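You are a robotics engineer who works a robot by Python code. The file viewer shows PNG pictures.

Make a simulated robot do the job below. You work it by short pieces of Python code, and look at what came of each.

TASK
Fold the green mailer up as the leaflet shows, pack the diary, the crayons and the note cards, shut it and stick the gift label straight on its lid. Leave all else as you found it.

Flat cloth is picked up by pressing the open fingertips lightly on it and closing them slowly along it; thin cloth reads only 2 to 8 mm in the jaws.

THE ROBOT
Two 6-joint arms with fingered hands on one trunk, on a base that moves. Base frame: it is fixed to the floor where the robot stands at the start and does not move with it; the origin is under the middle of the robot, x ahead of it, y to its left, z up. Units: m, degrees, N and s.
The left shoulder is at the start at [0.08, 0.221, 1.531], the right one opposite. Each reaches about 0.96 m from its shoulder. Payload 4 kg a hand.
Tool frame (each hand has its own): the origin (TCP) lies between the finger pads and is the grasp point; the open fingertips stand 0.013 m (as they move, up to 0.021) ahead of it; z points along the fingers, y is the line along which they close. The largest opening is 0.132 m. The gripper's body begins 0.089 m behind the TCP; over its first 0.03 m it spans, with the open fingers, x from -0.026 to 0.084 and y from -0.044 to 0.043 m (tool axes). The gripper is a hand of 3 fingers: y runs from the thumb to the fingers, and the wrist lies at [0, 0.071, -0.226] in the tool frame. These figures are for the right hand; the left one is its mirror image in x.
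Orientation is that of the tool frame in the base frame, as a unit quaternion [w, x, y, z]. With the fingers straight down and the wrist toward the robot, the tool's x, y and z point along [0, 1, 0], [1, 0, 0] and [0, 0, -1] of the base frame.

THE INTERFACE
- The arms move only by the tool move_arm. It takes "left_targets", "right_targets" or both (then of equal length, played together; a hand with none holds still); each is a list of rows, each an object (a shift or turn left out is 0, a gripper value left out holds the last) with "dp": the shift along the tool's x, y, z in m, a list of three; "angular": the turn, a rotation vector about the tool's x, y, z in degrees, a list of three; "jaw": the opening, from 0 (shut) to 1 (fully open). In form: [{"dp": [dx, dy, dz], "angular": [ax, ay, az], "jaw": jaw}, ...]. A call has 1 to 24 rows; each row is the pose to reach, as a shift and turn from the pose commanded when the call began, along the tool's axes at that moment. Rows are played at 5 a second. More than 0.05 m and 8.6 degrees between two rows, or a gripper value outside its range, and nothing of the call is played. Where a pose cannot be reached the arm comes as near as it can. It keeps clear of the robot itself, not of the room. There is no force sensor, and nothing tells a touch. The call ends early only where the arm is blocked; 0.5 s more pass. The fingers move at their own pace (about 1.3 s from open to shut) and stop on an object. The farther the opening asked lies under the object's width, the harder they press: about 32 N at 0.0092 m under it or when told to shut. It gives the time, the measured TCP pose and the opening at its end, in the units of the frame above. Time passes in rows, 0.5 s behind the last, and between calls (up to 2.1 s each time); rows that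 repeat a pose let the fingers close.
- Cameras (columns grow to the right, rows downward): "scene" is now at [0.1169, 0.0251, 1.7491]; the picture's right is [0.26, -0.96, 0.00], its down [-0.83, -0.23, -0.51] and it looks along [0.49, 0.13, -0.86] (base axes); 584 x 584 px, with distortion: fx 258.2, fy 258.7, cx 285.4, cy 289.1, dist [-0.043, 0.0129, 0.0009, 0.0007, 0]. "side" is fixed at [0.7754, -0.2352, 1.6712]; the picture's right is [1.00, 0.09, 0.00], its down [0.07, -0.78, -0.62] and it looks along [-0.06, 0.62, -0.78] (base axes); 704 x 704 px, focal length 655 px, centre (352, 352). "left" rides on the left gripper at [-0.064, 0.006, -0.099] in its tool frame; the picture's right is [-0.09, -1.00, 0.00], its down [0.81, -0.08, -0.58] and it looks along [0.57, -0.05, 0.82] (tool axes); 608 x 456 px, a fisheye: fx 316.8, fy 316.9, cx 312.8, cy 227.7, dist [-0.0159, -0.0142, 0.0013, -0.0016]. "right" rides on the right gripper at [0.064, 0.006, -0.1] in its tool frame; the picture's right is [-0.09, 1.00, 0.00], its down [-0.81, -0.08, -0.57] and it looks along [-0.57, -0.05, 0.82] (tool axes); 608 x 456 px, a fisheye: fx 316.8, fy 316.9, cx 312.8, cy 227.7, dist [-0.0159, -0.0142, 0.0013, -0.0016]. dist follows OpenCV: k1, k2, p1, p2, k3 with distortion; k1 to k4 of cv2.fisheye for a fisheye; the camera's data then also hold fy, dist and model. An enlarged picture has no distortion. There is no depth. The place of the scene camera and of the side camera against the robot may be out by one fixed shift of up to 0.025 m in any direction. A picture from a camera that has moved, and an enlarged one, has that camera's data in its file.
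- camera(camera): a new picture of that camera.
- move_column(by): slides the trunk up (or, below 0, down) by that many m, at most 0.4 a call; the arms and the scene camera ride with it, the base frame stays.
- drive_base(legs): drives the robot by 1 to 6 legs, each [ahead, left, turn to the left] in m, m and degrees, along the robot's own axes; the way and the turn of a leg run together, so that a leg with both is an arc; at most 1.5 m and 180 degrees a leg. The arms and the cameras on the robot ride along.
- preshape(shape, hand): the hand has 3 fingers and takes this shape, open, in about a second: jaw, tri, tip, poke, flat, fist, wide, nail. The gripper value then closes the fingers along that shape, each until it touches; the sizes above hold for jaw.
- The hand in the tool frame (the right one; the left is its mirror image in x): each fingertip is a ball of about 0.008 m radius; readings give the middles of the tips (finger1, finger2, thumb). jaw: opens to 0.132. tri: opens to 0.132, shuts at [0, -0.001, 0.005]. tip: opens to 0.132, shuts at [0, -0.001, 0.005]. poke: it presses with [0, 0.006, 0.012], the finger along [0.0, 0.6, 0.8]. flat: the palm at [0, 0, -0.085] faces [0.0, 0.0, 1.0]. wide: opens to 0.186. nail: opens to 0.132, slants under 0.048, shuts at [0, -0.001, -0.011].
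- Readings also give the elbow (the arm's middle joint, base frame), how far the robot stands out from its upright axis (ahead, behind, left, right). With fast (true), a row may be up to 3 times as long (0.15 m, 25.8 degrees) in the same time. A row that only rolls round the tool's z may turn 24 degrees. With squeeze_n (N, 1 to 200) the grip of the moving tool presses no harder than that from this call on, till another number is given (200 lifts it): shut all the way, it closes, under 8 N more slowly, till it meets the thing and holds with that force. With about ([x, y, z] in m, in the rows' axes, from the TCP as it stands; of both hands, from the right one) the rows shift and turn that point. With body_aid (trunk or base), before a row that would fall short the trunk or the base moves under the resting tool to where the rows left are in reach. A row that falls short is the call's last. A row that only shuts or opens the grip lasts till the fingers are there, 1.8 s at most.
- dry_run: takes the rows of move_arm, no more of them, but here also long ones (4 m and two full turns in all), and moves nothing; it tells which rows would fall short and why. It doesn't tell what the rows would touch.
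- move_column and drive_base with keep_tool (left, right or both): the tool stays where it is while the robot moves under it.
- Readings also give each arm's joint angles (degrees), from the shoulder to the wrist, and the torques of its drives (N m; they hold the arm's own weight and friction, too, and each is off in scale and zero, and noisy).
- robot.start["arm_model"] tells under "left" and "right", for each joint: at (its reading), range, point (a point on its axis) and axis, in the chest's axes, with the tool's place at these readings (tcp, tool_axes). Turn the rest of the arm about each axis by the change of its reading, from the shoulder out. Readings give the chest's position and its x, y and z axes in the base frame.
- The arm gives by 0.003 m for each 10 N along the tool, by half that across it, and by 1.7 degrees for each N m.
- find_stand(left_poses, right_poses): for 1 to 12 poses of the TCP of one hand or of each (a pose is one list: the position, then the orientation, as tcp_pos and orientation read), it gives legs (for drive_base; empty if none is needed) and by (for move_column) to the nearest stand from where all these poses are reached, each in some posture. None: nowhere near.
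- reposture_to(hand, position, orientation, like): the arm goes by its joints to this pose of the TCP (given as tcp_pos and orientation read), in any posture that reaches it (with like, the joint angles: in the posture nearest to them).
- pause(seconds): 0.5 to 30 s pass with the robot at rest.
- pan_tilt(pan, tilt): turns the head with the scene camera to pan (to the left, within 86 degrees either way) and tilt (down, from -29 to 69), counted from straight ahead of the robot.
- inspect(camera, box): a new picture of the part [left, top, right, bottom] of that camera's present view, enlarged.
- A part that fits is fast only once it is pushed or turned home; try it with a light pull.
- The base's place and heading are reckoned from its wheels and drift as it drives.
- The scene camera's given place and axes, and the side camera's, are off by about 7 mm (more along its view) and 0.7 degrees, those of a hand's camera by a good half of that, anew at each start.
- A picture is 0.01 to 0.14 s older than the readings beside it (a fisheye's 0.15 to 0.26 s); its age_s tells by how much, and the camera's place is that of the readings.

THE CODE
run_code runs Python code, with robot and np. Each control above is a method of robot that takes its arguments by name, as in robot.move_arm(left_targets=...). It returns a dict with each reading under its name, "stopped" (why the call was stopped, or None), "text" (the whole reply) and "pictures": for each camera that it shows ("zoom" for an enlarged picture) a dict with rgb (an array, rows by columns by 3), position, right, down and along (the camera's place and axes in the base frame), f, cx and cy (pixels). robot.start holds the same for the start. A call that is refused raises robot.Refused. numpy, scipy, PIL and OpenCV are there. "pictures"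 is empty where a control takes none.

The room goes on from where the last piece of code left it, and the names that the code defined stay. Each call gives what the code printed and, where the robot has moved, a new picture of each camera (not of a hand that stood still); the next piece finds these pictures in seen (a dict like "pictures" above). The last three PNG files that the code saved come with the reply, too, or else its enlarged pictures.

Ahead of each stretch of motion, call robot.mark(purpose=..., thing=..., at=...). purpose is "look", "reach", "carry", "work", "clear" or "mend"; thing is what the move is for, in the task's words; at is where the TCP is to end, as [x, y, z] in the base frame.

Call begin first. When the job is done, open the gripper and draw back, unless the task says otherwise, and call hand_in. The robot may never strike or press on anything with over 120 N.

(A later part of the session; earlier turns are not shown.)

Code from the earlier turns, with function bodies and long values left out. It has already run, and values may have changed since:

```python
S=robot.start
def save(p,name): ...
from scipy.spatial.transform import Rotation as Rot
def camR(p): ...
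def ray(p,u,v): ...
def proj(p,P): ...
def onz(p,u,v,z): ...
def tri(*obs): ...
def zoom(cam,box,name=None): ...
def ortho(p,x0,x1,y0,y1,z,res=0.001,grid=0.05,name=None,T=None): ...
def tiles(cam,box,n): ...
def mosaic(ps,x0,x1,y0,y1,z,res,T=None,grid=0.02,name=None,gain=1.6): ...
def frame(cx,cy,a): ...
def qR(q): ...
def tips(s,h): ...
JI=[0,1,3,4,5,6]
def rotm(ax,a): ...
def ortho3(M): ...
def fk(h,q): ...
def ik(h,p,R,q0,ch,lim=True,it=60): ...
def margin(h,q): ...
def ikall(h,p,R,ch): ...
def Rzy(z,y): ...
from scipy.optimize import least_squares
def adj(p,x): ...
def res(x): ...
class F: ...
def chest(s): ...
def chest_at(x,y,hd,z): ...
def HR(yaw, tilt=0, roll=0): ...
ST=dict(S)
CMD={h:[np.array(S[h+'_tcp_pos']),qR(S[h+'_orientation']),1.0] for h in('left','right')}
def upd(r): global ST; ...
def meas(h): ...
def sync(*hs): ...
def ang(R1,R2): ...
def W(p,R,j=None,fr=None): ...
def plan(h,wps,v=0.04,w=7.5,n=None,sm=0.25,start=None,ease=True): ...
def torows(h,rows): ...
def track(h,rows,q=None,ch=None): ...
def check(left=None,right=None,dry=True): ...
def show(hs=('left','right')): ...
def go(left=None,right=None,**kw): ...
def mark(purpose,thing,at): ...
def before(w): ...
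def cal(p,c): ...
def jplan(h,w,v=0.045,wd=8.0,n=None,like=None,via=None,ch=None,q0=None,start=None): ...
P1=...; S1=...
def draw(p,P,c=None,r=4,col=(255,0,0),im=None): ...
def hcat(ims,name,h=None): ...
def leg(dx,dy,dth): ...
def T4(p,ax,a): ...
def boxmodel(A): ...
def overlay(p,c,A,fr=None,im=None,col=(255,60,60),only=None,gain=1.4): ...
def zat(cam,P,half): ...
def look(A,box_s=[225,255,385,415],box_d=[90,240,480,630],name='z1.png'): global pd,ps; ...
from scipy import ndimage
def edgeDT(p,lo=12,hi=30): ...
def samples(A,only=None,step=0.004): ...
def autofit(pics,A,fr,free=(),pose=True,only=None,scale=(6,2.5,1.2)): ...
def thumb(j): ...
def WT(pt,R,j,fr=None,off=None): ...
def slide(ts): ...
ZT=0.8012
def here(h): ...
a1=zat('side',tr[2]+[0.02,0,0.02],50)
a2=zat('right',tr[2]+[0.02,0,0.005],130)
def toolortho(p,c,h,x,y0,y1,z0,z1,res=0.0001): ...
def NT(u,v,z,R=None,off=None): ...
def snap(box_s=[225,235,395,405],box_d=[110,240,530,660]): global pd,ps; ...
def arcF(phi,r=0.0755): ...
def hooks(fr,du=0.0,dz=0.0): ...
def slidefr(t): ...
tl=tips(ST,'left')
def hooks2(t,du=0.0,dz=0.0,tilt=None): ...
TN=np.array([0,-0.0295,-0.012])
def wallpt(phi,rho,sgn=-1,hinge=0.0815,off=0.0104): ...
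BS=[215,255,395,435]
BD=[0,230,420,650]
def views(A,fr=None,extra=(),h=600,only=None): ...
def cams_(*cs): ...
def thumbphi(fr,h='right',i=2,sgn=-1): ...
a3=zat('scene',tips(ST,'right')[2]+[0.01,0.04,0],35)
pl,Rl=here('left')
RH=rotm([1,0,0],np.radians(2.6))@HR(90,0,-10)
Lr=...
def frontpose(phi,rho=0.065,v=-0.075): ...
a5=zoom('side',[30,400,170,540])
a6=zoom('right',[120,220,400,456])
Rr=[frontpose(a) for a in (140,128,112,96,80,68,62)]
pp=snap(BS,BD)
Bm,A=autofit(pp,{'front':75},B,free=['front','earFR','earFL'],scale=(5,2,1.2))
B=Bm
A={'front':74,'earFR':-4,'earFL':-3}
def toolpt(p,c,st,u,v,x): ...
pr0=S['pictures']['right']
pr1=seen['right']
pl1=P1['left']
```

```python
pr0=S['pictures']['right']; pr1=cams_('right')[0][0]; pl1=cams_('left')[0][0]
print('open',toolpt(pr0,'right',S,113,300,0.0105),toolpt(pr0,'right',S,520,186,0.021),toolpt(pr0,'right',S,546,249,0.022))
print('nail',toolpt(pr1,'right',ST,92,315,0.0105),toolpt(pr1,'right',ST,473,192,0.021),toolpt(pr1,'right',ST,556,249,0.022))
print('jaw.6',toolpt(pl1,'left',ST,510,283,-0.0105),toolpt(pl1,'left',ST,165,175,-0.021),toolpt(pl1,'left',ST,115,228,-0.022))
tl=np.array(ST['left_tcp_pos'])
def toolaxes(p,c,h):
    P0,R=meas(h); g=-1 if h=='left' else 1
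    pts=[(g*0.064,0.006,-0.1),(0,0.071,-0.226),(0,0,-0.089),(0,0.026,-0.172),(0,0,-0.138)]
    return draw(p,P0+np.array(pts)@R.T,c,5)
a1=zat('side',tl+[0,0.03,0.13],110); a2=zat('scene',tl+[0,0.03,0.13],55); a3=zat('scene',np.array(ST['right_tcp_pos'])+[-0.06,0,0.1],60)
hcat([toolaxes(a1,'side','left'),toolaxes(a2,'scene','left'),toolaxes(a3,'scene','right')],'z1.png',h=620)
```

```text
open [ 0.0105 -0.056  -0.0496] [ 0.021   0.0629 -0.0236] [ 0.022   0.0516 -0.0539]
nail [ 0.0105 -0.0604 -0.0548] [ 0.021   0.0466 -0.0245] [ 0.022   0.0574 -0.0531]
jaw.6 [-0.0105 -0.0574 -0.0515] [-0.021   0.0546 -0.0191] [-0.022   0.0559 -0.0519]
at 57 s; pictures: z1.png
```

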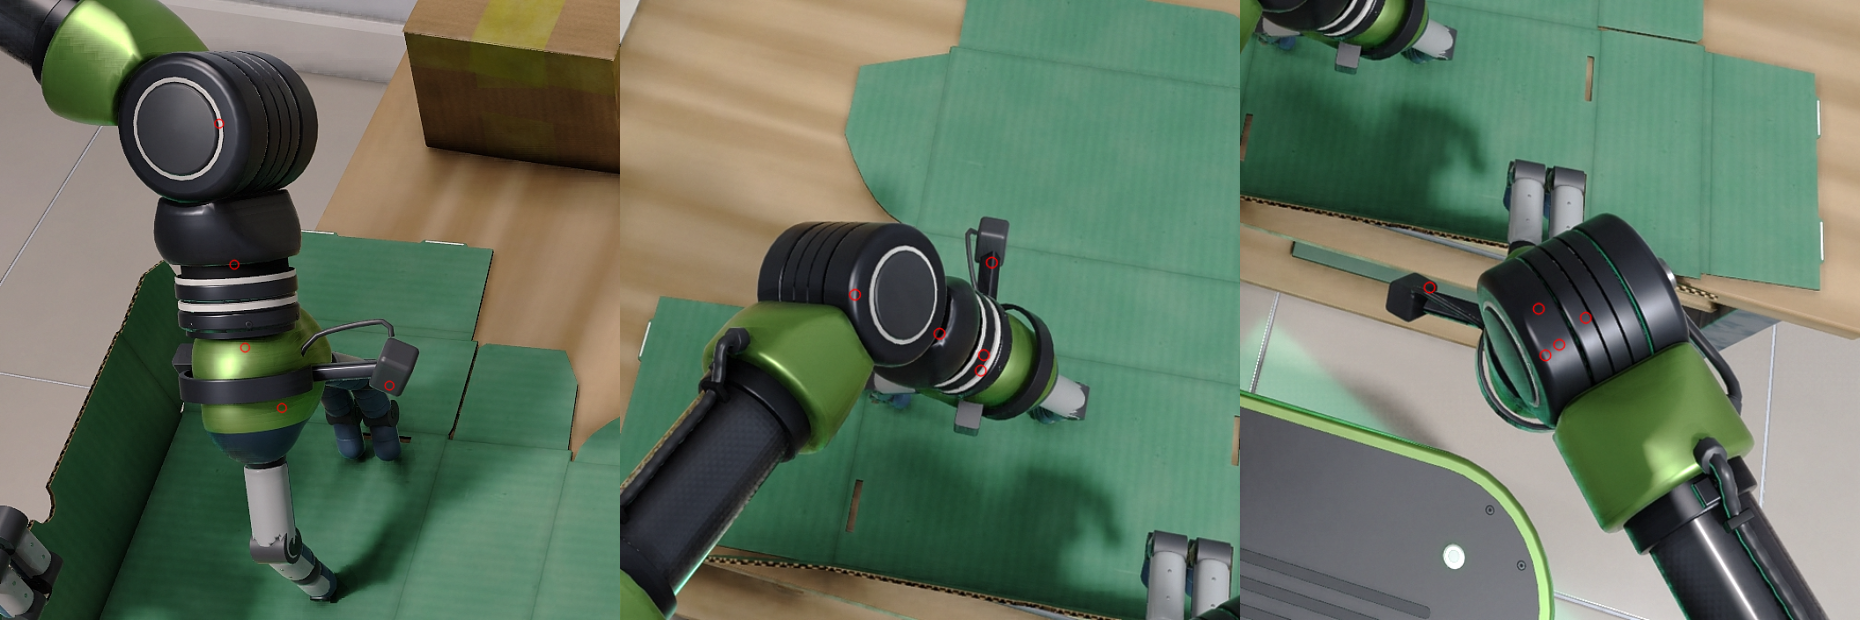

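```python
def two_link(b,t,l1,l2,sgn):
    b=np.array(b);t=np.array(t);d=np.linalg.norm(t-b); d=min(d,l1+l2-1e-4); a=(l1*l1-l2*l2+d*d)/(2*d); h=np.sqrt(max(l1*l1-a*a,0)); e=(t-b)/np.linalg.norm(t-b)
    return b+a*e+sgn*h*np.array([e[1],-e[0]])
def tipsyz(j,shape):
    zt,zf=0.004,0.005
    if shape=='nail':
        k=np.clip((0.58-j)/0.22,0,1); zt=0.004-0.0164*k; zf=0.005-0.0155*k
    return np.array([-(0.0092+0.0655*j),zt]),np.array([0.008+0.066*j,zf])
def handspheres(h,j,shape='jaw'):
    g=1 if h=='right' else -1; out=[]; tt,ft=tipsyz(j,shape)
    tb=np.array([-0.029,-0.092]); fb=np.array([0.029,-0.093])
    tp=two_link(tb,tt,0.050,0.056 if tt[1]>0 else 0.053,-1)
    L=np.linalg.norm(ft-fb); l2=np.interp(L,[0.082,0.099,0.108],[0.052,0.058,0.063]); fp=two_link(fb,ft,0.049,l2,1); fd=two_link(fp,ft,0.032,0.028 if ft[1]>0 else 0.0245,1) if l2<0.059 else (fp+ft)/2
    def seg(n,x,a,b,r0,r1,k):
        for t in np.linspace(0,1,k): p=a+(b-a)*t; out.append((n,g*x,p[0],p[1],r0+(r1-r0)*t))
    out.append(('ttip',0,tt[0],tt[1],0.009)); seg('thumb',0,tt+(tp-tt)*0.25,tp,0.009,0.0115,4); seg('thumb',0,tp,tb,0.011,0.011,4)
    for x in(0.012,-0.012):
        out.append(('ftip',g*x,ft[0],ft[1],0.008)); seg('fing',x,(ft+fd)/2,fd,0.008,0.0095,2); seg('fing',x,(fd+fp)/2,fp,0.009,0.011,2); seg('fing',x,(2*fp+fb)/3,fb,0.0105,0.0105,3)
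    out+=[('palm',0,y,-0.113,0.027) for y in(-0.019,0,0.019)]+[('palm',0,0.005,-0.135,0.03),('palm',-g*0.036,0,-0.115,0.012),('cam',g*0.070,0.006,-0.107,0.017),('cam',g*0.045,0.006,-0.115,0.009),
      ('wrist',0,0.018,-0.16,0.031),('wrist',0,0.038,-0.185,0.033),('wrist',0,0.071,-0.226,0.056)]
    return np.array([o[0] for o in out]),np.array([o[1:4] for o in out],float),np.array([o[4] for o in out])
def polydist(X,P):
    n=np.cross(P[1]-P[0],P[-1]-P[0]); 
    if np.linalg.norm(n)<1e-9: n=np.cross(P[2]-P[0],P[-1]-P[0])
    n=n/np.linalg.norm(n); e1=(P[1]-P[0])/np.linalg.norm(P[1]-P[0]); e2=np.cross(n,e1)
    Q=np.c_[(P-P[0])@e1,(P-P[0])@e2]; Y=np.c_[(X-P[0])@e1,(X-P[0])@e2]; hh=(X-P[0])@n
    a=Q; b=np.roll(Q,-1,0); ab=b-a; t=np.clip(((Y[:,None]-a)*ab).sum(2)/(ab*ab).sum(1),0,1); d=np.linalg.norm(Y[:,None]-a-t[...,None]*ab,axis=2).min(1)
    cr=((a[:,1]>Y[:,1:])!=(b[:,1]>Y[:,1:]))&(Y[:,:1]<a[:,0]+(Y[:,1:]-a[:,1])*ab[:,0]/np.where(ab[:,1]==0,1e-12,ab[:,1]))
    d=np.where(cr.sum(1)%2==1,0,d); return np.hypot(d,hh)-0.0014
ENV={'parcel':((0.53,0.80,0.855),(0.08,0.125,0.055),-3),'disp':((0.872,0.042,0.838),(0.062,0.066,0.039),5.5),'label':((0.835,0.038,0.876),(0.058,0.04,0.002),5.5),
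     'shelf':((0.98,1.0,1.325),(0.17,0.9,0.02),-6),'parcel2':((0.97,0.69,0.86),(0.08,0.125,0.06),-20)}
LEAF=np.array([(0.607,0.683,0.80),(0.765,0.675,1.065),(0.808,1.10,1.065),(0.65,1.11,0.80)])
def boxdist(X,c,hs,a):
    Y=np.abs((X-c)@Rot.from_euler('z',a,degrees=True).as_matrix())-hs; return np.linalg.norm(np.maximum(Y,0),axis=1)+np.minimum(Y.max(1),0)
def spheres(h,w,shape='jaw',q=None,j=None,ch=None):
    nm,C,r=handspheres(h,w[2] if j is None and w[2] is not None else (j if j is not None else CMD[h][2]),shape); X=w[0]+C@w[1].T
    if q is not None:
        c,Cc=ch or chest(ST); pts=c+fk(h,q)[2]@Cc.T; fa=np.linspace(pts[2],pts[4],8)[:-1]; ua=np.linspace(pts[1],pts[2],5)[1:-1]
        X=np.vstack([X,fa,ua]); r=np.r_[r,0.06,0.05,0.045,0.04,0.04,0.045,0.05,0.055,0.055,0.055]; nm=np.r_[nm,['arm']*10]
    return nm,X,r
def clear(h,w,A,shape='jaw',q=None,fr=None,j=None,thr=0.012,skip=(),other=None,M=None):
    fr=fr or B; nm,X,r=spheres(h,w,shape,q,j); D={}
    M=M or {n:fr.P(P) for n,P in boxmodel(A).items()}
    for n,P in M.items():
        if n.startswith('slot') or n.startswith('top'): continue
        D[n]=polydist(X,P)-r
    for n,(c,hs,a) in ENV.items(): D[n]=boxdist(X,np.array(c),np.array(hs),a)-r
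    D['leaf']=polydist(X,LEAF)-r; D['table']=boxdist(X,np.array([0.747,0.755,ZT-0.015]),np.array([0.34,0.8,0.015]),-6.06)-r
    if other is not None: D['other']=(np.linalg.norm(X[:,None]-other[1],axis=2)-other[2]).min(1)-r
    out={}
    for n,d in D.items():
        for k in set(nm):
            m=d[nm==k].min()
            if m<thr*(2 if n in ENV or n in('leaf','other') else 1) and (k,n) not in skip: out[k+'/'+n]=int(round(m*1000))
    return out
def Rv(a): return rotm([0,-1,0],np.radians(a))   # turn like the back wall
def chain(psi):
    # back and lid angles for a push at polar angle psi
    pb=psi
    for i in range(8): pl=max(0,0.42*min(pb,69)-3); pb=psi-0.4*pl
    return pb,pl
def stroke(psi,rho=0.125,v=-0.128,lag=None,tilt=None,yaw=None):
    pb,pl=chain(psi); a=np.radians(psi); n=np.radians(pb+pl)
    c=np.array([0.0815+rho*np.cos(a)+0.0104*np.sin(n),v,0.0013+rho*np.sin(a)-0.0104*np.cos(n)])
    lag=np.interp(psi,[0,40,142],[0,0,30]) if lag is None else lag
    tilt=np.interp(psi,[0,60,100,142],[50,65,90,120]) if tilt is None else tilt
    return WT(c,Rv(pb+pl-lag)@HR(90,tilt),None,off=TN),{**A,'back':pb,'lid':pl}
B=F(0.420,0.310,-5.5)
for zt in (1.53,1.46):
  ch=chest_at(0.0284,0.3472,-6,zt); q=None; print(zt)
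  for psi in (12,30,50,70,90,110,125,142):
    w,A2=stroke(psi)
    q,e=ik('right',w[0],w[1],[0,30,0,50,0,-60,-90] if q is None else q,ch,lim=False)
    print(psi,q[JI].round(),round(e,3),clear('right',w,A2,'nail',j=0.3) if zt<1.5 else '')
  for z in (0.06,0.10,0.14):
    w=W([-0.105,0.035,z],HR(0,45)); print('L',z,[(int(margin('left',q)),q.round().astype(int)[JI].tolist()) for q in ikall('left',w[0],w[1],ch)][:1])
B=Bm
```

```text
1.53
12 [   2.   21.   45.   16.  -55. -102.] 0.0 
30 [   5.    6.   66.   30.  -43. -118.] 0.0 
50 [   8.   -2.   72.   64.  -34. -156.] 0.0 
70 [  15.   -4.   67.   98.  -46. -197.] 0.0 
90 [  21.    0.   55.  105.  -70. -218.] 0.0 
110 [  24.    7.   42.  101.  -90. -234.] 0.0 
125 [  25.   13.   32.   93. -100. -248.] 0.0 
142 [  24.   16.   27.   82. -106. -264.] 0.0 
L 0.06 [(37, [-63, -24, 104, -4, -77, 64])]
L 0.1 [(31, [-63, -26, 112, -4, -84, 64])]
L 0.14 [(25, [-63, -27, 119, -4, -90, 63])]
1.46
12 [  2.  16.  66.  14. -70. -97.] 0.0 {'ttip/lid': 6, 'ttip/wingR': 0, 'thumb/wingR': 0, 'ttip/table': 9, 'thumb/table': 5}
30 [   5.    3.   82.   25.  -55. -110.] 0.0 {'ttip/lid': 6, 'ttip/wingR': 0, 'thumb/wingR': 1}
50 [   8.   -6.   89.   50.  -40. -138.] 0.0 {'ttip/lid': 6, 'ttip/wingR': 0, 'thumb/wingR': 2}
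70 [  15.   -9.   85.   85.  -46. -179.] 0.0 {'ttip/lid': 6, 'ttip/wingR': 0, 'thumb/wingR': 4}
90 [  21.   -7.   77.   99.  -67. -203.] 0.0 {'ttip/lid': 6, 'ttip/wingR': 0, 'thumb/wingR': 6}
110 [  24.   -3.   69.  100.  -87. -217.] 0.0 {'ttip/lid': 6, 'ttip/wingR': -1, 'thumb/wingR': 8}
125 [  25.    0.   64.   96.  -99. -229.] 0.0 {'ttip/lid': 6, 'ttip/wingR': -1, 'thumb/wingR': 9}
142 [  24.    2.   62.   88. -108. -242.] 0.0 {'ttip/lid': 6, 'cam/earBR': 9, 'ttip/wingR': -1, 'thumb/wingR': 10}
L 0.06 [(26, [-63, -27, 117, -4, -88, 64])]
L 0.1 [(20, [-63, -27, 124, -4, -95, 63])]
L 0.14 [(13, [-63, -26, 130, -4, -102, 62])]
at 57 s; pictures: none, as the robot has not moved
```

```python
KP=np.array([(8,0.130,-0.128,68,82),(30,0.130,-0.130,74,86),(60,0.130,-0.133,84,95),(80,0.128,-0.133,90,99),(100,0.122,-0.130,92,97),(115,0.110,-0.114,98,85),(130,0.096,-0.102,98,70),(142,0.086,-0.098,94,58)])
def chain(psi,rho,g=1.0):
    fr_=(rho-0.0755)/rho; pb=psi
    for i in range(8): pl=max(0,g*1.07*fr_*min(pb,69)-3); pb=psi-fr_*pl
    return pb,pl
def stroke(psi,g=1.0):
    rho,v,yaw,tilt=[np.interp(psi,KP[:,0],KP[:,i]) for i in(1,2,3,4)]
    pb,pl=chain(psi,rho); a=np.radians(psi); n=np.radians(pb+pl)
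    c=np.array([0.0815+rho*np.cos(a)+0.0104*np.sin(n),v,0.0013+rho*np.sin(a)-0.0104*np.cos(n)])
    pb,pl=chain(psi,rho,g)
    return WT(c,HR(yaw,tilt),1.0),{**A,'back':pb,'lid':pl}
B=F(0.420,0.310,-5.5)
hl=W([0.012,0.255,0.0125],HR(0,0.5,-22),0.75); print(hl[1].round(2))
for zt in (1.53,1.47):
  ch=chest_at(0.0284,0.3472,-6,zt); q=None; print(zt)
  for psi in (10,30,50,65,72,79,86,93,100,108,115,130,142):
    w,A2=stroke(psi)
    q,e=ik('right',w[0],w[1],[0,30,0,50,0,-60,-90] if q is None else q,ch,lim=False)
    print(psi,q[JI].round(),round(e,3),(clear('right',w,A2,'jaw',skip=[('ttip','lid')]),clear('left',hl,A2,thr=0.02,skip=[(a,b) for a in('ttip','ftip','thumb','fing') for b in('table','innerL')])) if zt<1.5 else '')
  print('hold',[(int(margin('left',q)),q.round().astype(int)[JI].tolist()) for q in ikall('left',hl[0],hl[1],ch)][:1])
B=Bm
```

```text
[[ 0.09  1.   -0.03]
 [ 0.92 -0.1  -0.37]
 [-0.37  0.01 -0.93]]
1.53
10 [  12.   24.   35.   49.  -62. -107.] 0.0 
30 [  14.   21.   46.   49.  -73. -107.] 0.0 
50 [  17.   20.   50.   51.  -84. -111.] 0.0 
65 [  19.   18.   53.   53.  -91. -114.] 0.0 
72 [  20.   17.   55.   53.  -94. -115.] 0.0 
79 [  20.   16.   56.   54.  -97. -116.] 0.0 
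86 [  21.   14.   60.   53.  -99. -115.] 0.0 
93 [  21.   11.   64.   52. -100. -115.] 0.0 
100 [  21.    9.   67.   51. -101. -115.] 0.0 
108 [  18.    6.   73.   46. -101. -114.] 0.0 
115 [  15.    4.   78.   41. -101. -112.] 0.0 
130 [   7.   -2.   90.   29.  -96. -105.] 0.0 
142 [ -1.  -6.  95.  18. -90. -93.] 0.0 
hold [(-1, [17, 8, 64, 6, -116, -25])]
1.47
10 [ 12.  16.  59.  44. -73. -94.] 0.0 ({'ttip/wingR': 2, 'thumb/wingR': -7, 'ttip/table': 4, 'thumb/table': 11}, {'palm/parcel': 27})
30 [ 14.  15.  64.  46. -82. -96.] 0.0 ({'ttip/wingR': 1, 'thumb/wingR': -8}, {'palm/parcel': 27})
50 [  17.   15.   67.   51.  -92. -101.] 0.0 ({'ttip/wingR': 1, 'thumb/wingR': -10}, {'palm/parcel': 27})
65 [  19.   14.   69.   54.  -99. -104.] 0.0 ({'ttip/wingR': 1, 'thumb/wingR': -7}, {'palm/parcel': 27})
72 [  20.   14.   70.   55. -102. -105.] 0.0 ({'ttip/wingR': 1, 'thumb/wingR': -3}, {'palm/parcel': 27})
79 [  20.   13.   71.   56. -104. -106.] 0.0 ({'ttip/wingR': 1, 'thumb/wingR': 0}, {'palm/parcel': 27})
86 [  21.   11.   75.   55. -106. -106.] 0.0 ({'ttip/wingR': 0, 'thumb/wingR': 1}, {'palm/parcel': 27})
93 [  21.    8.   78.   54. -107. -106.] 0.0 ({'ttip/wingR': 0, 'thumb/wingR': 2}, {'palm/parcel': 27})
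100 [  21.    6.   80.   54. -108. -106.] 0.0 ({'ttip/wingR': 0, 'thumb/wingR': 2}, {'palm/parcel': 27})
108 [  18.    4.   86.   48. -109. -105.] 0.0 ({'ttip/wingR': 0, 'thumb/wingR': 3}, {'palm/parcel': 27})
115 [  15.    3.   90.   43. -109. -105.] 0.0 ({'thumb/lid': 8, 'ttip/wingR': -1, 'thumb/wingR': 5}, {'palm/parcel': 27})
130 [   7.   -3.  100.   30. -104. -100.] 0.0 ({'ttip/back': 12, 'thumb/lid': 7, 'ttip/wingR': 6, 'thumb/wingR': 7}, {'palm/parcel': 27})
142 [  -1.   -6.  106.   18. -100.  -90.] 0.0 ({'ttip/back': 3, 'thumb/lid': 9, 'ttip/wingR': 9, 'thumb/wingR': 11}, {'palm/parcel': 27})
hold [(-12, [17, 5, 79, -173, 128, 157])]
at 57 s; pictures: none, as the robot has not moved
```

```python
def cm(h): return [CMD[h][0],CMD[h][1],CMD[h][2]]
SH={'left':'jaw','right':'nail'}
def audit(left=None,right=None,A_=None,skip=(),thr=0.008,fr=None):
    n=max(len(left or []),len(right or [])); R={h:(r+[r[-1]]*(n-len(r)) if r else [cm(h)]*n) for h,r in(('left',left),('right',right))}
    Q={h:track(h,R[h]) for h in R}; worst={}
    J={h:CMD[h][2] for h in R}
    for i in range(n):
        Ai=A_(i) if callable(A_) else (A if A_ is None else A_); M={k:(fr or B).P(P) for k,P in boxmodel(Ai).items()}
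        for h in R:
            if R[h][i][2] is not None: J[h]=R[h][i][2]
        for h,o in(('left','right'),('right','left')):
            if not (left if h=='left' else right): continue
            oth=spheres(o,R[o][i],SH[o],Q[o][i][0],J[o])
            for k,v in clear(h,R[h][i],Ai,SH[h],Q[h][i][0],j=J[h],thr=thr,skip=skip,other=oth,M=M).items():
                kk=h[0]+':'+k
                if kk not in worst or v<worst[kk][0]: worst[kk]=(v,i)
    check(left,right,dry=False); print('  near (mm,row):',worst)
    ok=True
    for h,r in(('left',left),('right',right)):
        if r:
            pv=[cm(h)]+r
            st=max(np.linalg.norm(a[0]-b[0]) for a,b in zip(pv,pv[1:])); an=max(ang(a[1],b[1]) for a,b in zip(pv,pv[1:]))
            if st>0.0499 or an>8.55: print('  STEP too long',h,st,an); ok=False
            if min(margin(h,q) for q,e in Q[h])<1.5 or max(e for q,e in Q[h])>1e-3 or min(q[3] for q,e in Q[h])<20: print('  LIMIT',h); ok=False
    return ok
Bt=F(0.420,0.310,-5.5); ch=chest(ST)
for yaw,roll in((28,0),(28,12),(35,15),(45,15),(150,0),(150,-10)):
    c=np.array([0.008,0.243,0.0125]); w=W(c,HR(yaw,0.5,-roll),0.72,fr=Bt); s=ikall('left',w[0],w[1],ch)
    worst={}
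    for psi in (80,100,115,130,142):
        for k,v in clear('left',w,{**A,'back':chain(psi,0.12)[0],'lid':chain(psi,0.12)[1]},fr=Bt,thr=0.015,skip=[(a,b) for a in('ttip','ftip','thumb','fing') for b in('table','innerL','sideL')]).items(): worst[k]=min(v,worst.get(k,99))
    print(yaw,roll,[(int(margin('left',q)),q.round().astype(int)[JI].tolist()) for q in s][:2],worst)
pr,Rr_=here('right'); pl,Rl=here('left')
Rr=plan('right',[W(pr+[-0.012,-0.008,0.045],Rr_,0.35),W([0.02,-0.19,0.135],HR(35,55),0.8),WT([0.185,-0.215,0.05],HR(66,80),1.0),WT([0.185,-0.215,0.016],HR(68,82),1.0)],v=0.042)
PW=np.array([-0.0975,0.035,0.055]); RP=HR(0,28)
Lr=plan('left',[W(pl+[0,0.003,0.05],Rl),W([-0.04,0.06,0.125],HR(50,15,-5),0.5),W(PW-RP[:,2]*0.055,HR(5,30),0.45),W(PW,RP,0.42)],v=0.04)
ok=audit(Lr,Rr)
```

```text
28 0 [(1, [8, 4, 73, 14, -114, 21]), (-2, [8, 4, 73, -166, 114, -159])] {'cam/wingL': -1}
28 12 [(2, [15, 2, 74, 19, -112, 10]), (2, [15, 2, 74, -161, 112, -170])] {'cam/wingL': 12}
35 15 [(4, [18, 0, 75, -156, 110, -167]), (4, [18, 0, 75, 24, -110, 13])] {}
45 15 [(8, [19, -2, 78, -151, 107, -158]), (8, [19, -2, 78, 29, -107, 22])] {}
150 0 [(49, [12, -14, 91, 33, -50, 123]), (17, [12, -14, 91, -146, 50, -57])] {'thumb/earBL': 2, 'ttip/earBL': 10}
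150 -10 [(51, [18, -10, 87, 40, -60, 121]), (24, [18, -10, 87, -140, 60, -59])] {'thumb/earBL': 6, 'ttip/earBL': 10}
left 16 rows; min margin 18 err 0.0 min elbow 84.0 max step 7.0 end [-48. -16. 101.  10. -92.  52.]
right 14 rows; min margin 12 err 0.0198 min elbow 14.0 max step 29.0 end [  21.   36.   14.   47.  -63. -121.]
  near (mm,row): {'l:ttip/base': (2, 0), 'l:ftip/base': (4, 0), 'l:ttip/table': (6, 0), 'r:ttip/table': (7, 13)}
  LIMIT right
at 57 s; pictures: none, as the robot has not moved
```

```python
mark('reach','back wall of the green mailer',Rr[-1][0])
r=upd(robot.move_column(by=-0.05,keep_tool='both')); print(r['stopped'],ST['chest position']); show()
if audit(Lr,Rr):
    r=go(Lr,Rr)
```

```text
None [0.0275, 0.349, 1.4809]
left B [37.8 56.  17.2] err(mm,B) [2.9 1.4 6.2] ang 0.88 open 0.079 q [-18.  -7.  93.  35. -66.  98.] tq [ 0.6  0.7  0.9  0.  -0.7  0.4]
   tips B [[52.4, 102.6, 14.0], [28.6, 103.2, 9.9], [36.8, 7.2, 12.6]]
right B [-92.  -74.   61.6] err(mm,B) [-1.   1.3 -0.8] ang 0.12 open 0.0396 q [-40. -27. 116.   1. -91.  35.] tq [-0.6  0.5  8.4 -0.4  0.2 -0. ]
   tips B [[-76.9, -61.6, 87.5], [-76.1, -86.0, 87.4], [-122.0, -73.6, 53.2]]
left 16 rows; min margin 10 err 0.0 min elbow 94.0 max step 7.0 end [ -48.  -17.  110.   10. -100.   53.]
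right 14 rows; min margin 18 err 0.0 min elbow 43.0 max step 19.0 end [  21.   25.   43.   43.  -76. -107.]
  near (mm,row): {'l:ttip/base': (2, 0), 'l:ftip/base': (4, 0), 'l:ttip/table': (6, 0), 'r:ttip/table': (7, 13)}
left B [-97.1  36.8  53.5] err(mm,B) [ 0.4  1.8 -1.5] ang 0.19 open 0.0557 q [-47. -18. 110.  10. -99.  53.] tq [ 2.7  2.3  9.8  0.2 -0.   0.1]
   tips B [[-63.1, 24.7, 65.6], [-63.0, 49.5, 65.8], [-128.4, 37.6, 32.4]]
right B [ 188.9 -207.8   89.2] err(mm,B) [ 1.6  1.3 -0.9] ang 0.31 open 0.1318 q [  21.   25.   42.   43.  -76. -108.] tq [-0.7 15.8  7.4  0.5 -0.2  0. ]
   tips B [[183.8, -187.6, 161.2], [206.6, -197.3, 162.4], [186.6, -214.3, 14.3]]
at 62 s; pictures: scene, right, left, side
```

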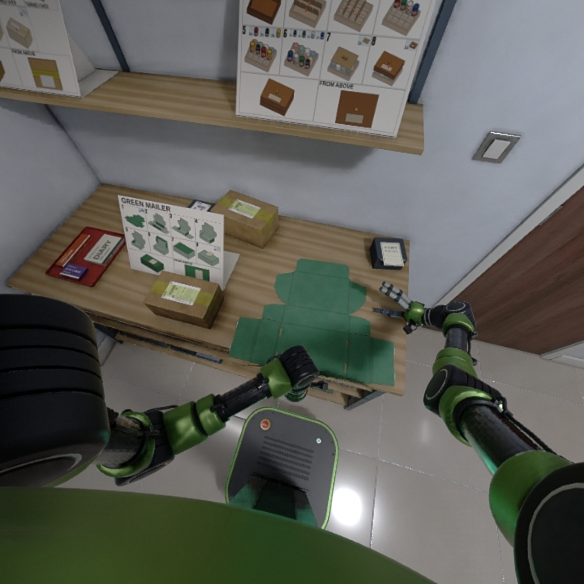

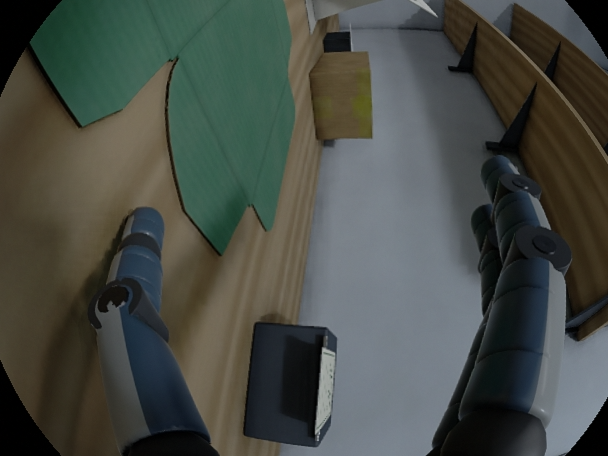

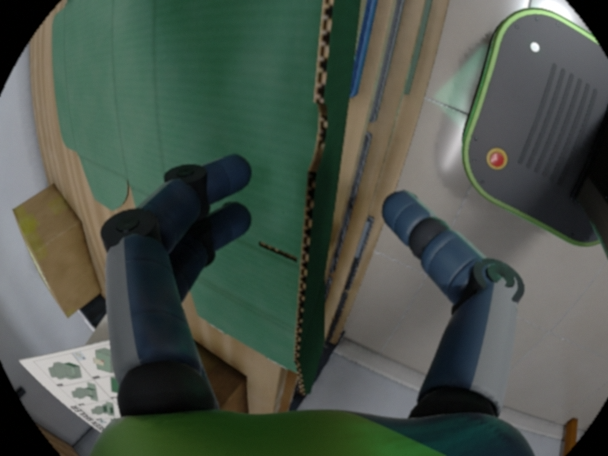

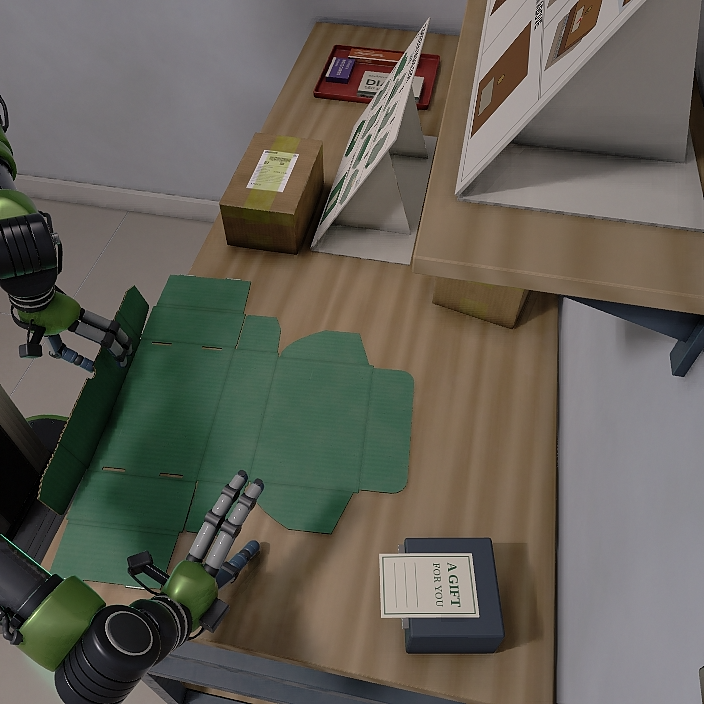

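```python
B0=B; Bt=F(0.420,0.3095,-5.5)
mark('reach','front wall of the green mailer',W(PW,RP)[0])
r=go([W(PW,RP,0.0)],None,squeeze_n=20)
def mixfr(a,b,t): return F(*(a.o[:2]+(b.o[:2]-a.o[:2])*t),a.a+(b.a-a.a)*t)
Lr=plan('left',[W(PW+[-0.002,0,0.015],HR(0,33),None,fr=mixfr(B0,Bt,0.15)),W(PW+[-0.012,0,0.07],HR(0,44),None,fr=Bt)],v=0.016,w=4)
Lr=[[p,R,None] for p,R,j in Lr]; check(Lr,None,dry=False)
mark('carry','green mailer',Lr[-1][0]); B=Bt; r=go(Lr,None)
a1=zoom('right',[0,0,330,330]); a2=zoom('side',[0,260,420,680]); hcat([(255*(a['rgb']/255.)**0.8).astype(np.uint8) for a in(a1,a2)],'z1.png',h=640)
```

```text
left B [-97.1  36.9  53.3] err(mm,B) [ 0.4  1.9 -1.7] ang 0.11 open 0.0 q [-47. -18. 110.  10. -99.  53.] tq [ 2.2  3.8  9.1  0.2 -0.1  0.2]
   tips B [[-88.4, 24.5, 51.7], [-88.6, 49.2, 52.7], [-101.4, 36.6, 46.8]]
left 6 rows; min margin 16 err 0.0 min elbow 112.0 max step 3.0 end [-63. -27. 125.  -3. -96.  63.]
left B [-110.1   38.3  123.9] err(mm,B) [-0.6  3.3 -1.1] ang 0.39 open 0.0005 q [-62. -27. 125.  -4. -95.  62.] tq [ 2.   0.9 10.2 -0.   0.1  0.1]
   tips B [[-100.3, 25.9, 126.0], [-101.7, 50.5, 125.6], [-112.4, 38.0, 116.5]]
at 66 s; pictures: scene, left, side, z1.png
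```

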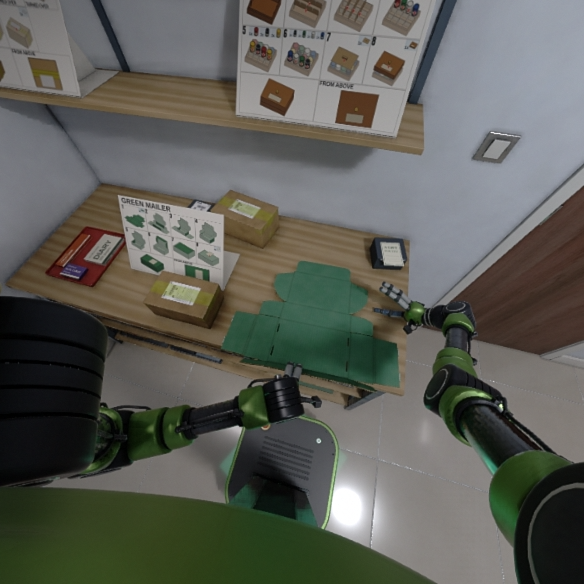

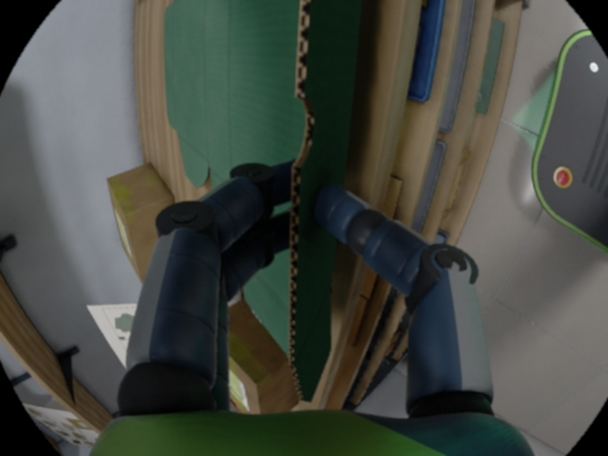

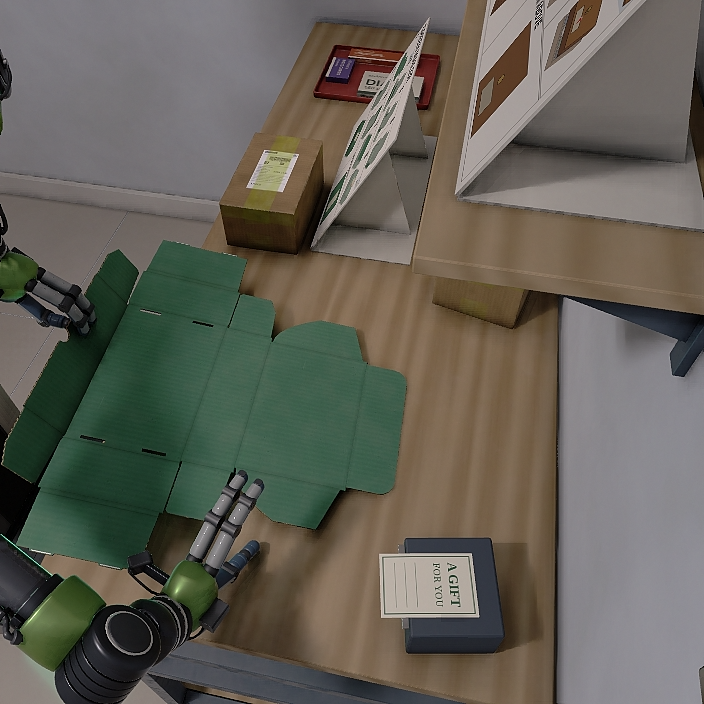

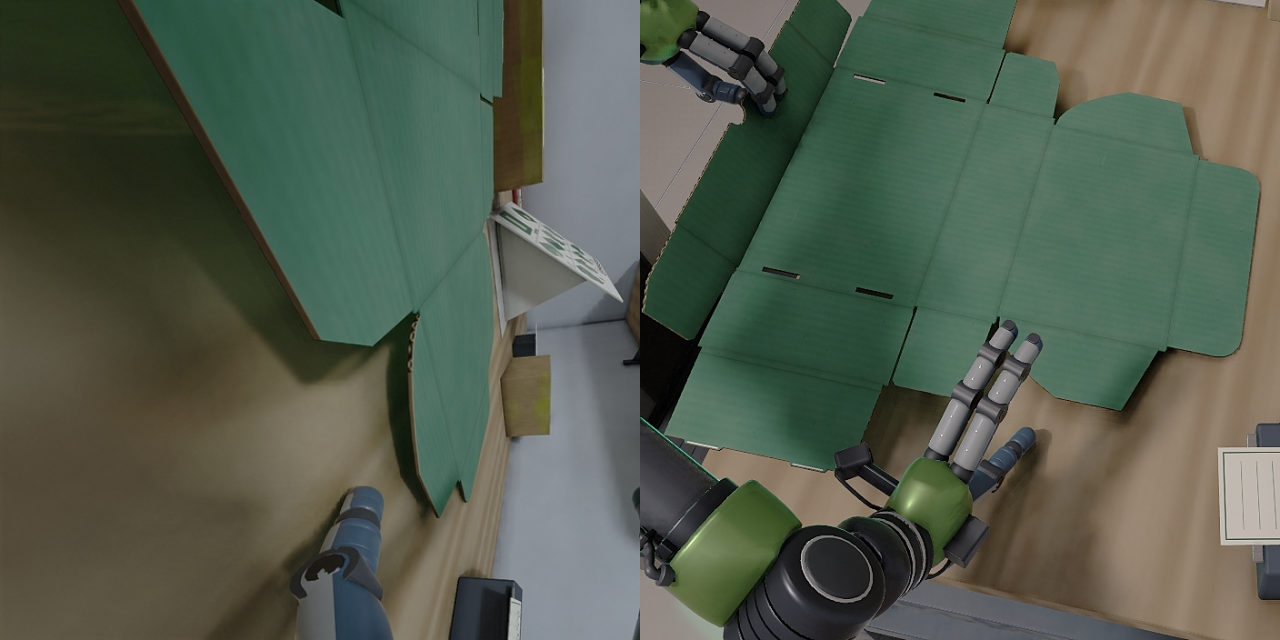

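```python
class F6(F):
    def __init__(s,x,y,z,a,pitch,roll): s.o=np.array([x,y,z]); s.a=a; s.pitch=pitch; s.roll=roll; s.R=Rot.from_euler('ZYX',[a,pitch,roll],degrees=True).as_matrix()
def autofit6(pics,A,x0,free=(),only=None,scale=(8,4,2,1.2),prior=0.02):
    D=[(cal(p,c),edgeDT(p)) for p,c in pics]
    def un(x): return F6(*(x[:3]/1000),*x[3:6]),{**A,**{k:v for k,v in zip(free,x[6:])}}
    x=np.r_[np.array(x0[:3])*1000,x0[3:],[A.get(k,0) for k in free]].astype(float); xi=x.copy()
    def f(x):
        fr2,A2=un(x); P=fr2.P(samples(A2,only)); r=[]
        for q,d in D:
            uv=proj(q,P); r.append(ndimage.map_coordinates(d,[uv[:,1],uv[:,0]],order=1,mode='constant',cval=30))
        return np.concatenate(r+[prior*(x-xi)])
    for s in scale: x=least_squares(f,x,loss='cauchy',f_scale=s,jac=lambda x:np.array([(f(x+e*0.15)-f(x-e*0.15))/0.3 for e in np.eye(len(x))]).T,max_nfev=30).x
    fr2,A2=un(x); print('fit6',x[:6].round(1),{k:round(float(A2[k]),1) for k in free},'inl',round((f(x)<1.5).mean(),2)); return fr2,A2
BS=[205,240,415,450]
pp=snap(BS,BD)
B6,A6=autofit6(pp,{**A,'front':62,'back':2,'lid':2},[0.418,0.312,ZT+0.052,-3,9,0],free=['front','back','lid','tuck','sideR','sideL','wingR'])
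M6={n:B6.P(P) for n,P in boxmodel(A6).items()}
print((Bt.inv(M6['wingR'])*1000).round()); print((Bt.inv(M6['earBR'])*1000).round()); print((Bt.inv(M6['innerR'])*1000).round()[[0,1,-2,-1]]); show(['right'])
hcat([overlay(p,c,A6,B6) for p,c in pp+[(a1,'right')]],'z1.png',h=560)
```

```text
fit6 [419.8 315.7 862.5  -3.2   9.2   0. ] {'front': 53.7, 'back': -0.2, 'lid': 0.5, 'tuck': -0.6, 'sideR': -1.1, 'sideL': 0.2, 'wingR': -1.8} inl 0.57
[[ 161. -103.   38.]
 [ 162. -114.   37.]
 [ 169. -125.   36.]
 [ 179. -137.   34.]
 [ 201. -153.   30.]
 [ 231. -165.   25.]
 [ 290. -163.   16.]
 [ 310.  -96.   15.]]
[[  88. -113.   50.]
 [  91. -186.   50.]
 [  95. -191.   50.]
 [ 145. -189.   41.]
 [ 156. -164.   39.]
 [ 157. -110.   39.]]
[[ -70. -205.   75.]
 [ -64. -278.   73.]
 [  85. -272.   48.]
 [  86. -199.   49.]]
right B [ 214.7 -193.9   89.1] err(mm,B) [ 1.6  1.4 -1. ] ang 0.38 open 0.1318 q [  21.   25.   42.   43.  -76. -108.] tq [-0.6 15.9  7.9  0.6 -0.2 -0. ]
   tips B [[208.0, -174.1, 161.1], [231.6, -181.9, 162.2], [212.7, -200.6, 14.2]]
at 66 s; pictures: z1.png
```

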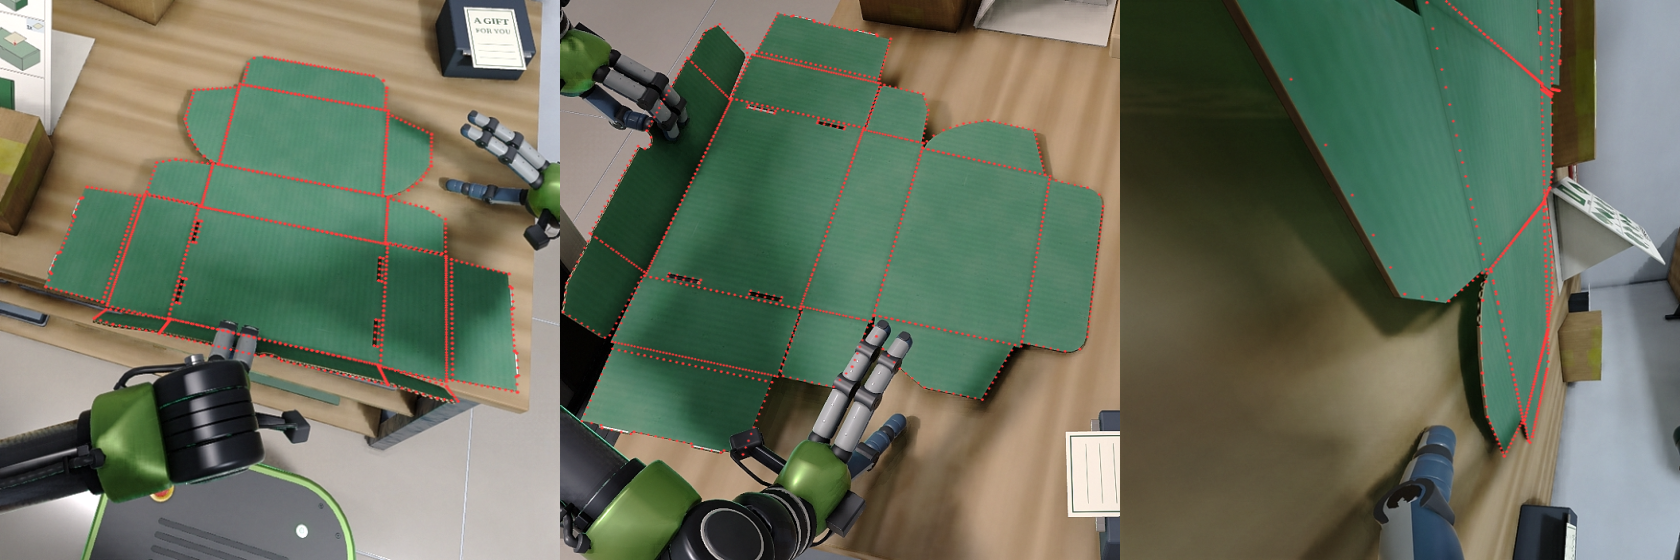

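```python
B=F(0.4195,0.3157,-3.2)
KP[0]=(8,0.128,-0.124,68,86)
w_in=WT([0.206,-0.124,0.0125],HR(68,86),1.0)
Rr=plan('right',[WT([0.2,-0.175,0.013],HR(68,85),1.0),w_in],v=0.025); Rr=[[p,R,None] for p,R,j in Rr]
q=track('right',Rr); print(clear('right',w_in,None,q=q[-1][0],M=M6))
Ld=plan('left',[W(PW+[-0.002,0,0.018],HR(0,34),None,fr=Bt),W(PW+[0,0,0.001],HR(0,28),None,fr=Bt)],v=0.016,w=4)
Lr=[cm('left')[:2]+[None]]*(len(Rr)-1)+[[p,R,None] for p,R,j in Ld]
check(Lr,Rr,dry=False)
mark('reach','back wall of the green mailer',w_in[0]); r=go(Lr,Rr)
pp=snap(BS,BD)
B6,A6=autofit6(pp,{**A,'front':66},[0.4195,0.3157,ZT+0.006,-3.2,-4,0],free=['front','back','lid','sideR','sideL','wingR'])
hcat([overlay(p,c,A6,B6) for p,c in pp],'z1.png',h=560)
```

```text
{'ttip/lid': 10, 'ttip/wingR': 7, 'thumb/wingR': -12, 'ttip/table': 3, 'thumb/table': 10}
left 10 rows; min margin 15 err 0.0 min elbow 112.0 max step 3.0 end [ -48.  -20.  112.    9. -100.   49.]
right 5 rows; min margin 39 err 0.0 min elbow 45.0 max step 3.0 end [  12.   18.   50.   49.  -70. -101.]
left B [-94.4  35.8  55.2] err(mm,B) [ 0.7  3.1 -0.8] ang 0.29 open 0.0006 q [ -47.  -20.  112.    9. -100.   48.] tq [2.  3.  8.5 0.2 0.  0.1]
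   tips B [[-85.0, 23.0, 54.6], [-86.8, 47.7, 54.5], [-98.7, 35.6, 48.7]]
right B [ 206.5 -122.6   86.5] err(mm,B) [ 0.   0.3 -0.4] ang 0.28 open 0.1318 q [  12.   18.   50.   49.  -69. -101.] tq [-0.6 14.   7.6  0.8 -0.3 -0.1]
   tips B [[198.9, -106.9, 159.4], [221.8, -116.6, 160.7], [206.5, -124.3, 11.3]]
fit6 [ 4.314e+02  3.173e+02  8.103e+02 -4.000e-01 -3.800e+00 -2.200e+00] {'front': 69.2, 'back': 0.3, 'lid': 0.1, 'sideR': -1.1, 'sideL': 1.2, 'wingR': -0.3} inl 0.5
at 70 s; pictures: scene, right, left, side, z1.png
```

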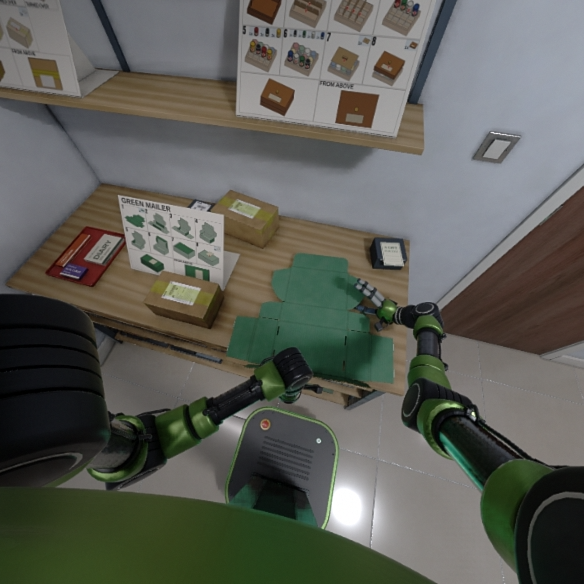

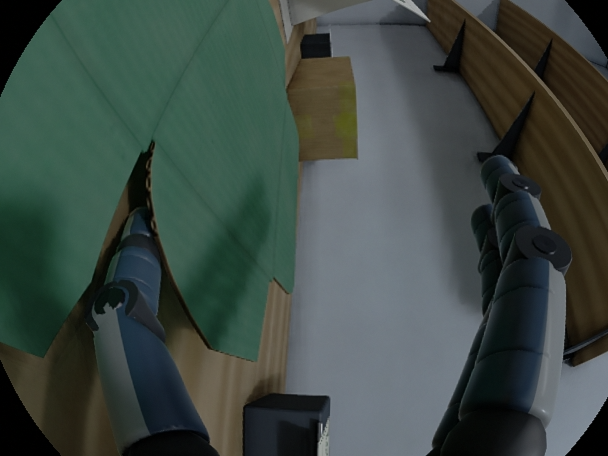

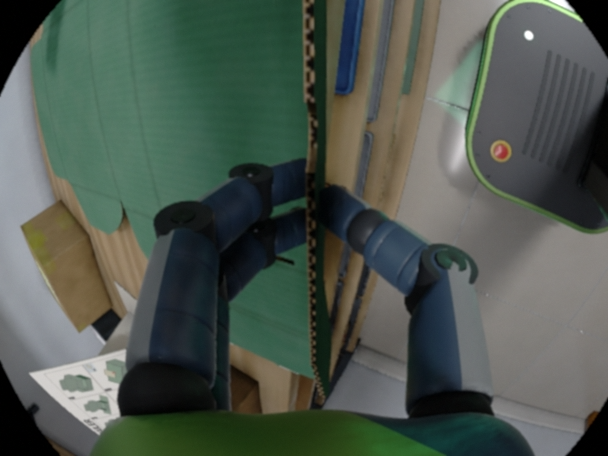

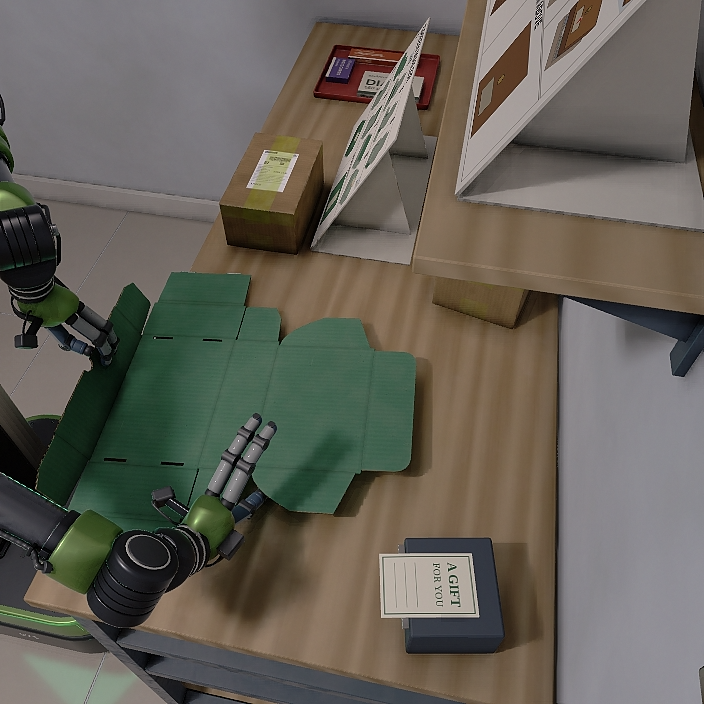

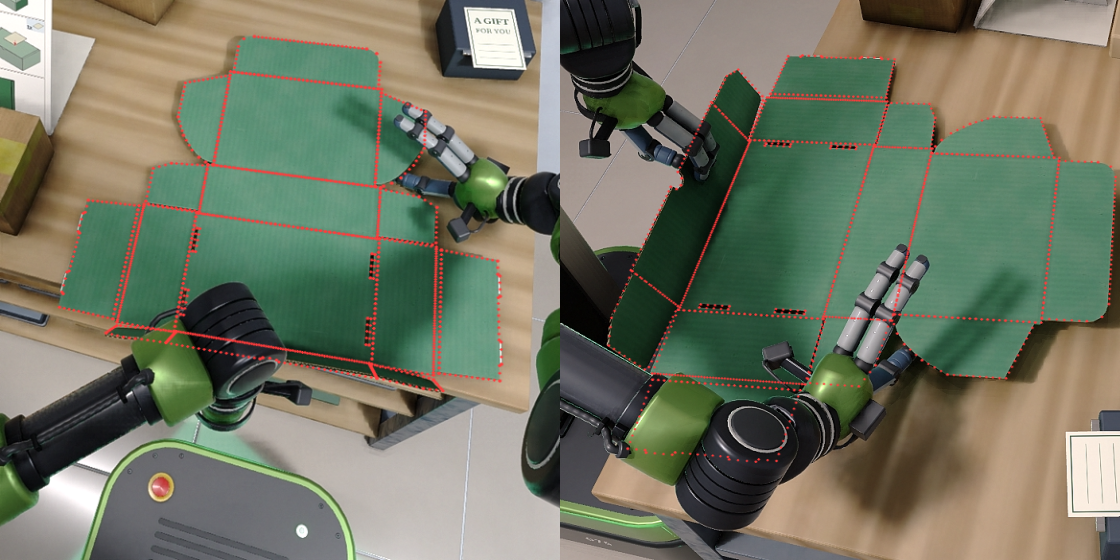

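```python
p0,R0,_=cm('left'); Rz=lambda a: rotm([0,0,1],np.radians(a))
Lr=[[p0+np.array([-0.009,-0.003,0])*t,Rz(-7.5*t)@R0,None] for t in (0.15,0.5,0.85,1)]
mark('carry','green mailer',Lr[-1][0]); r=go(Lr,None)
pp=snap(BS,BD)
B6,A6=autofit6(pp,{**A,'front':68},[0.421,0.308,ZT+0.01,-5,-4,-2.2],free=['front','back','lid','sideR','sideL','wingR'])
print(B6.inv(tips(ST,'right'))[2]*1000)
hcat([overlay(p,c,A6,B6) for p,c in pp],'z1.png',h=500)
```

```text
left B [-103.5   32.    54.7] err(mm,B) [ 0.4  2.7 -1.3] ang 0.2 open 0.0006 q [ -48.  -21.  112.    8. -100.   42.] tq [ 1.9  2.6  9.1  0.3 -0.2 -0.1]
   tips B [[-94.6, 17.4, 55.7], [-95.8, 43.0, 53.8], [-107.8, 32.4, 48.2]]
fit6 [ 4.236e+02  3.155e+02  8.108e+02  3.000e-01 -3.600e+00 -2.200e+00] {'front': 68.3, 'back': 0.3, 'lid': 0.1, 'sideR': -0.6, 'sideL': 0.6, 'wingR': -0.7} inl 0.52
[ 192.80635366 -136.40691098  -16.19275855]
at 71 s; pictures: scene, left, side, z1.png
```

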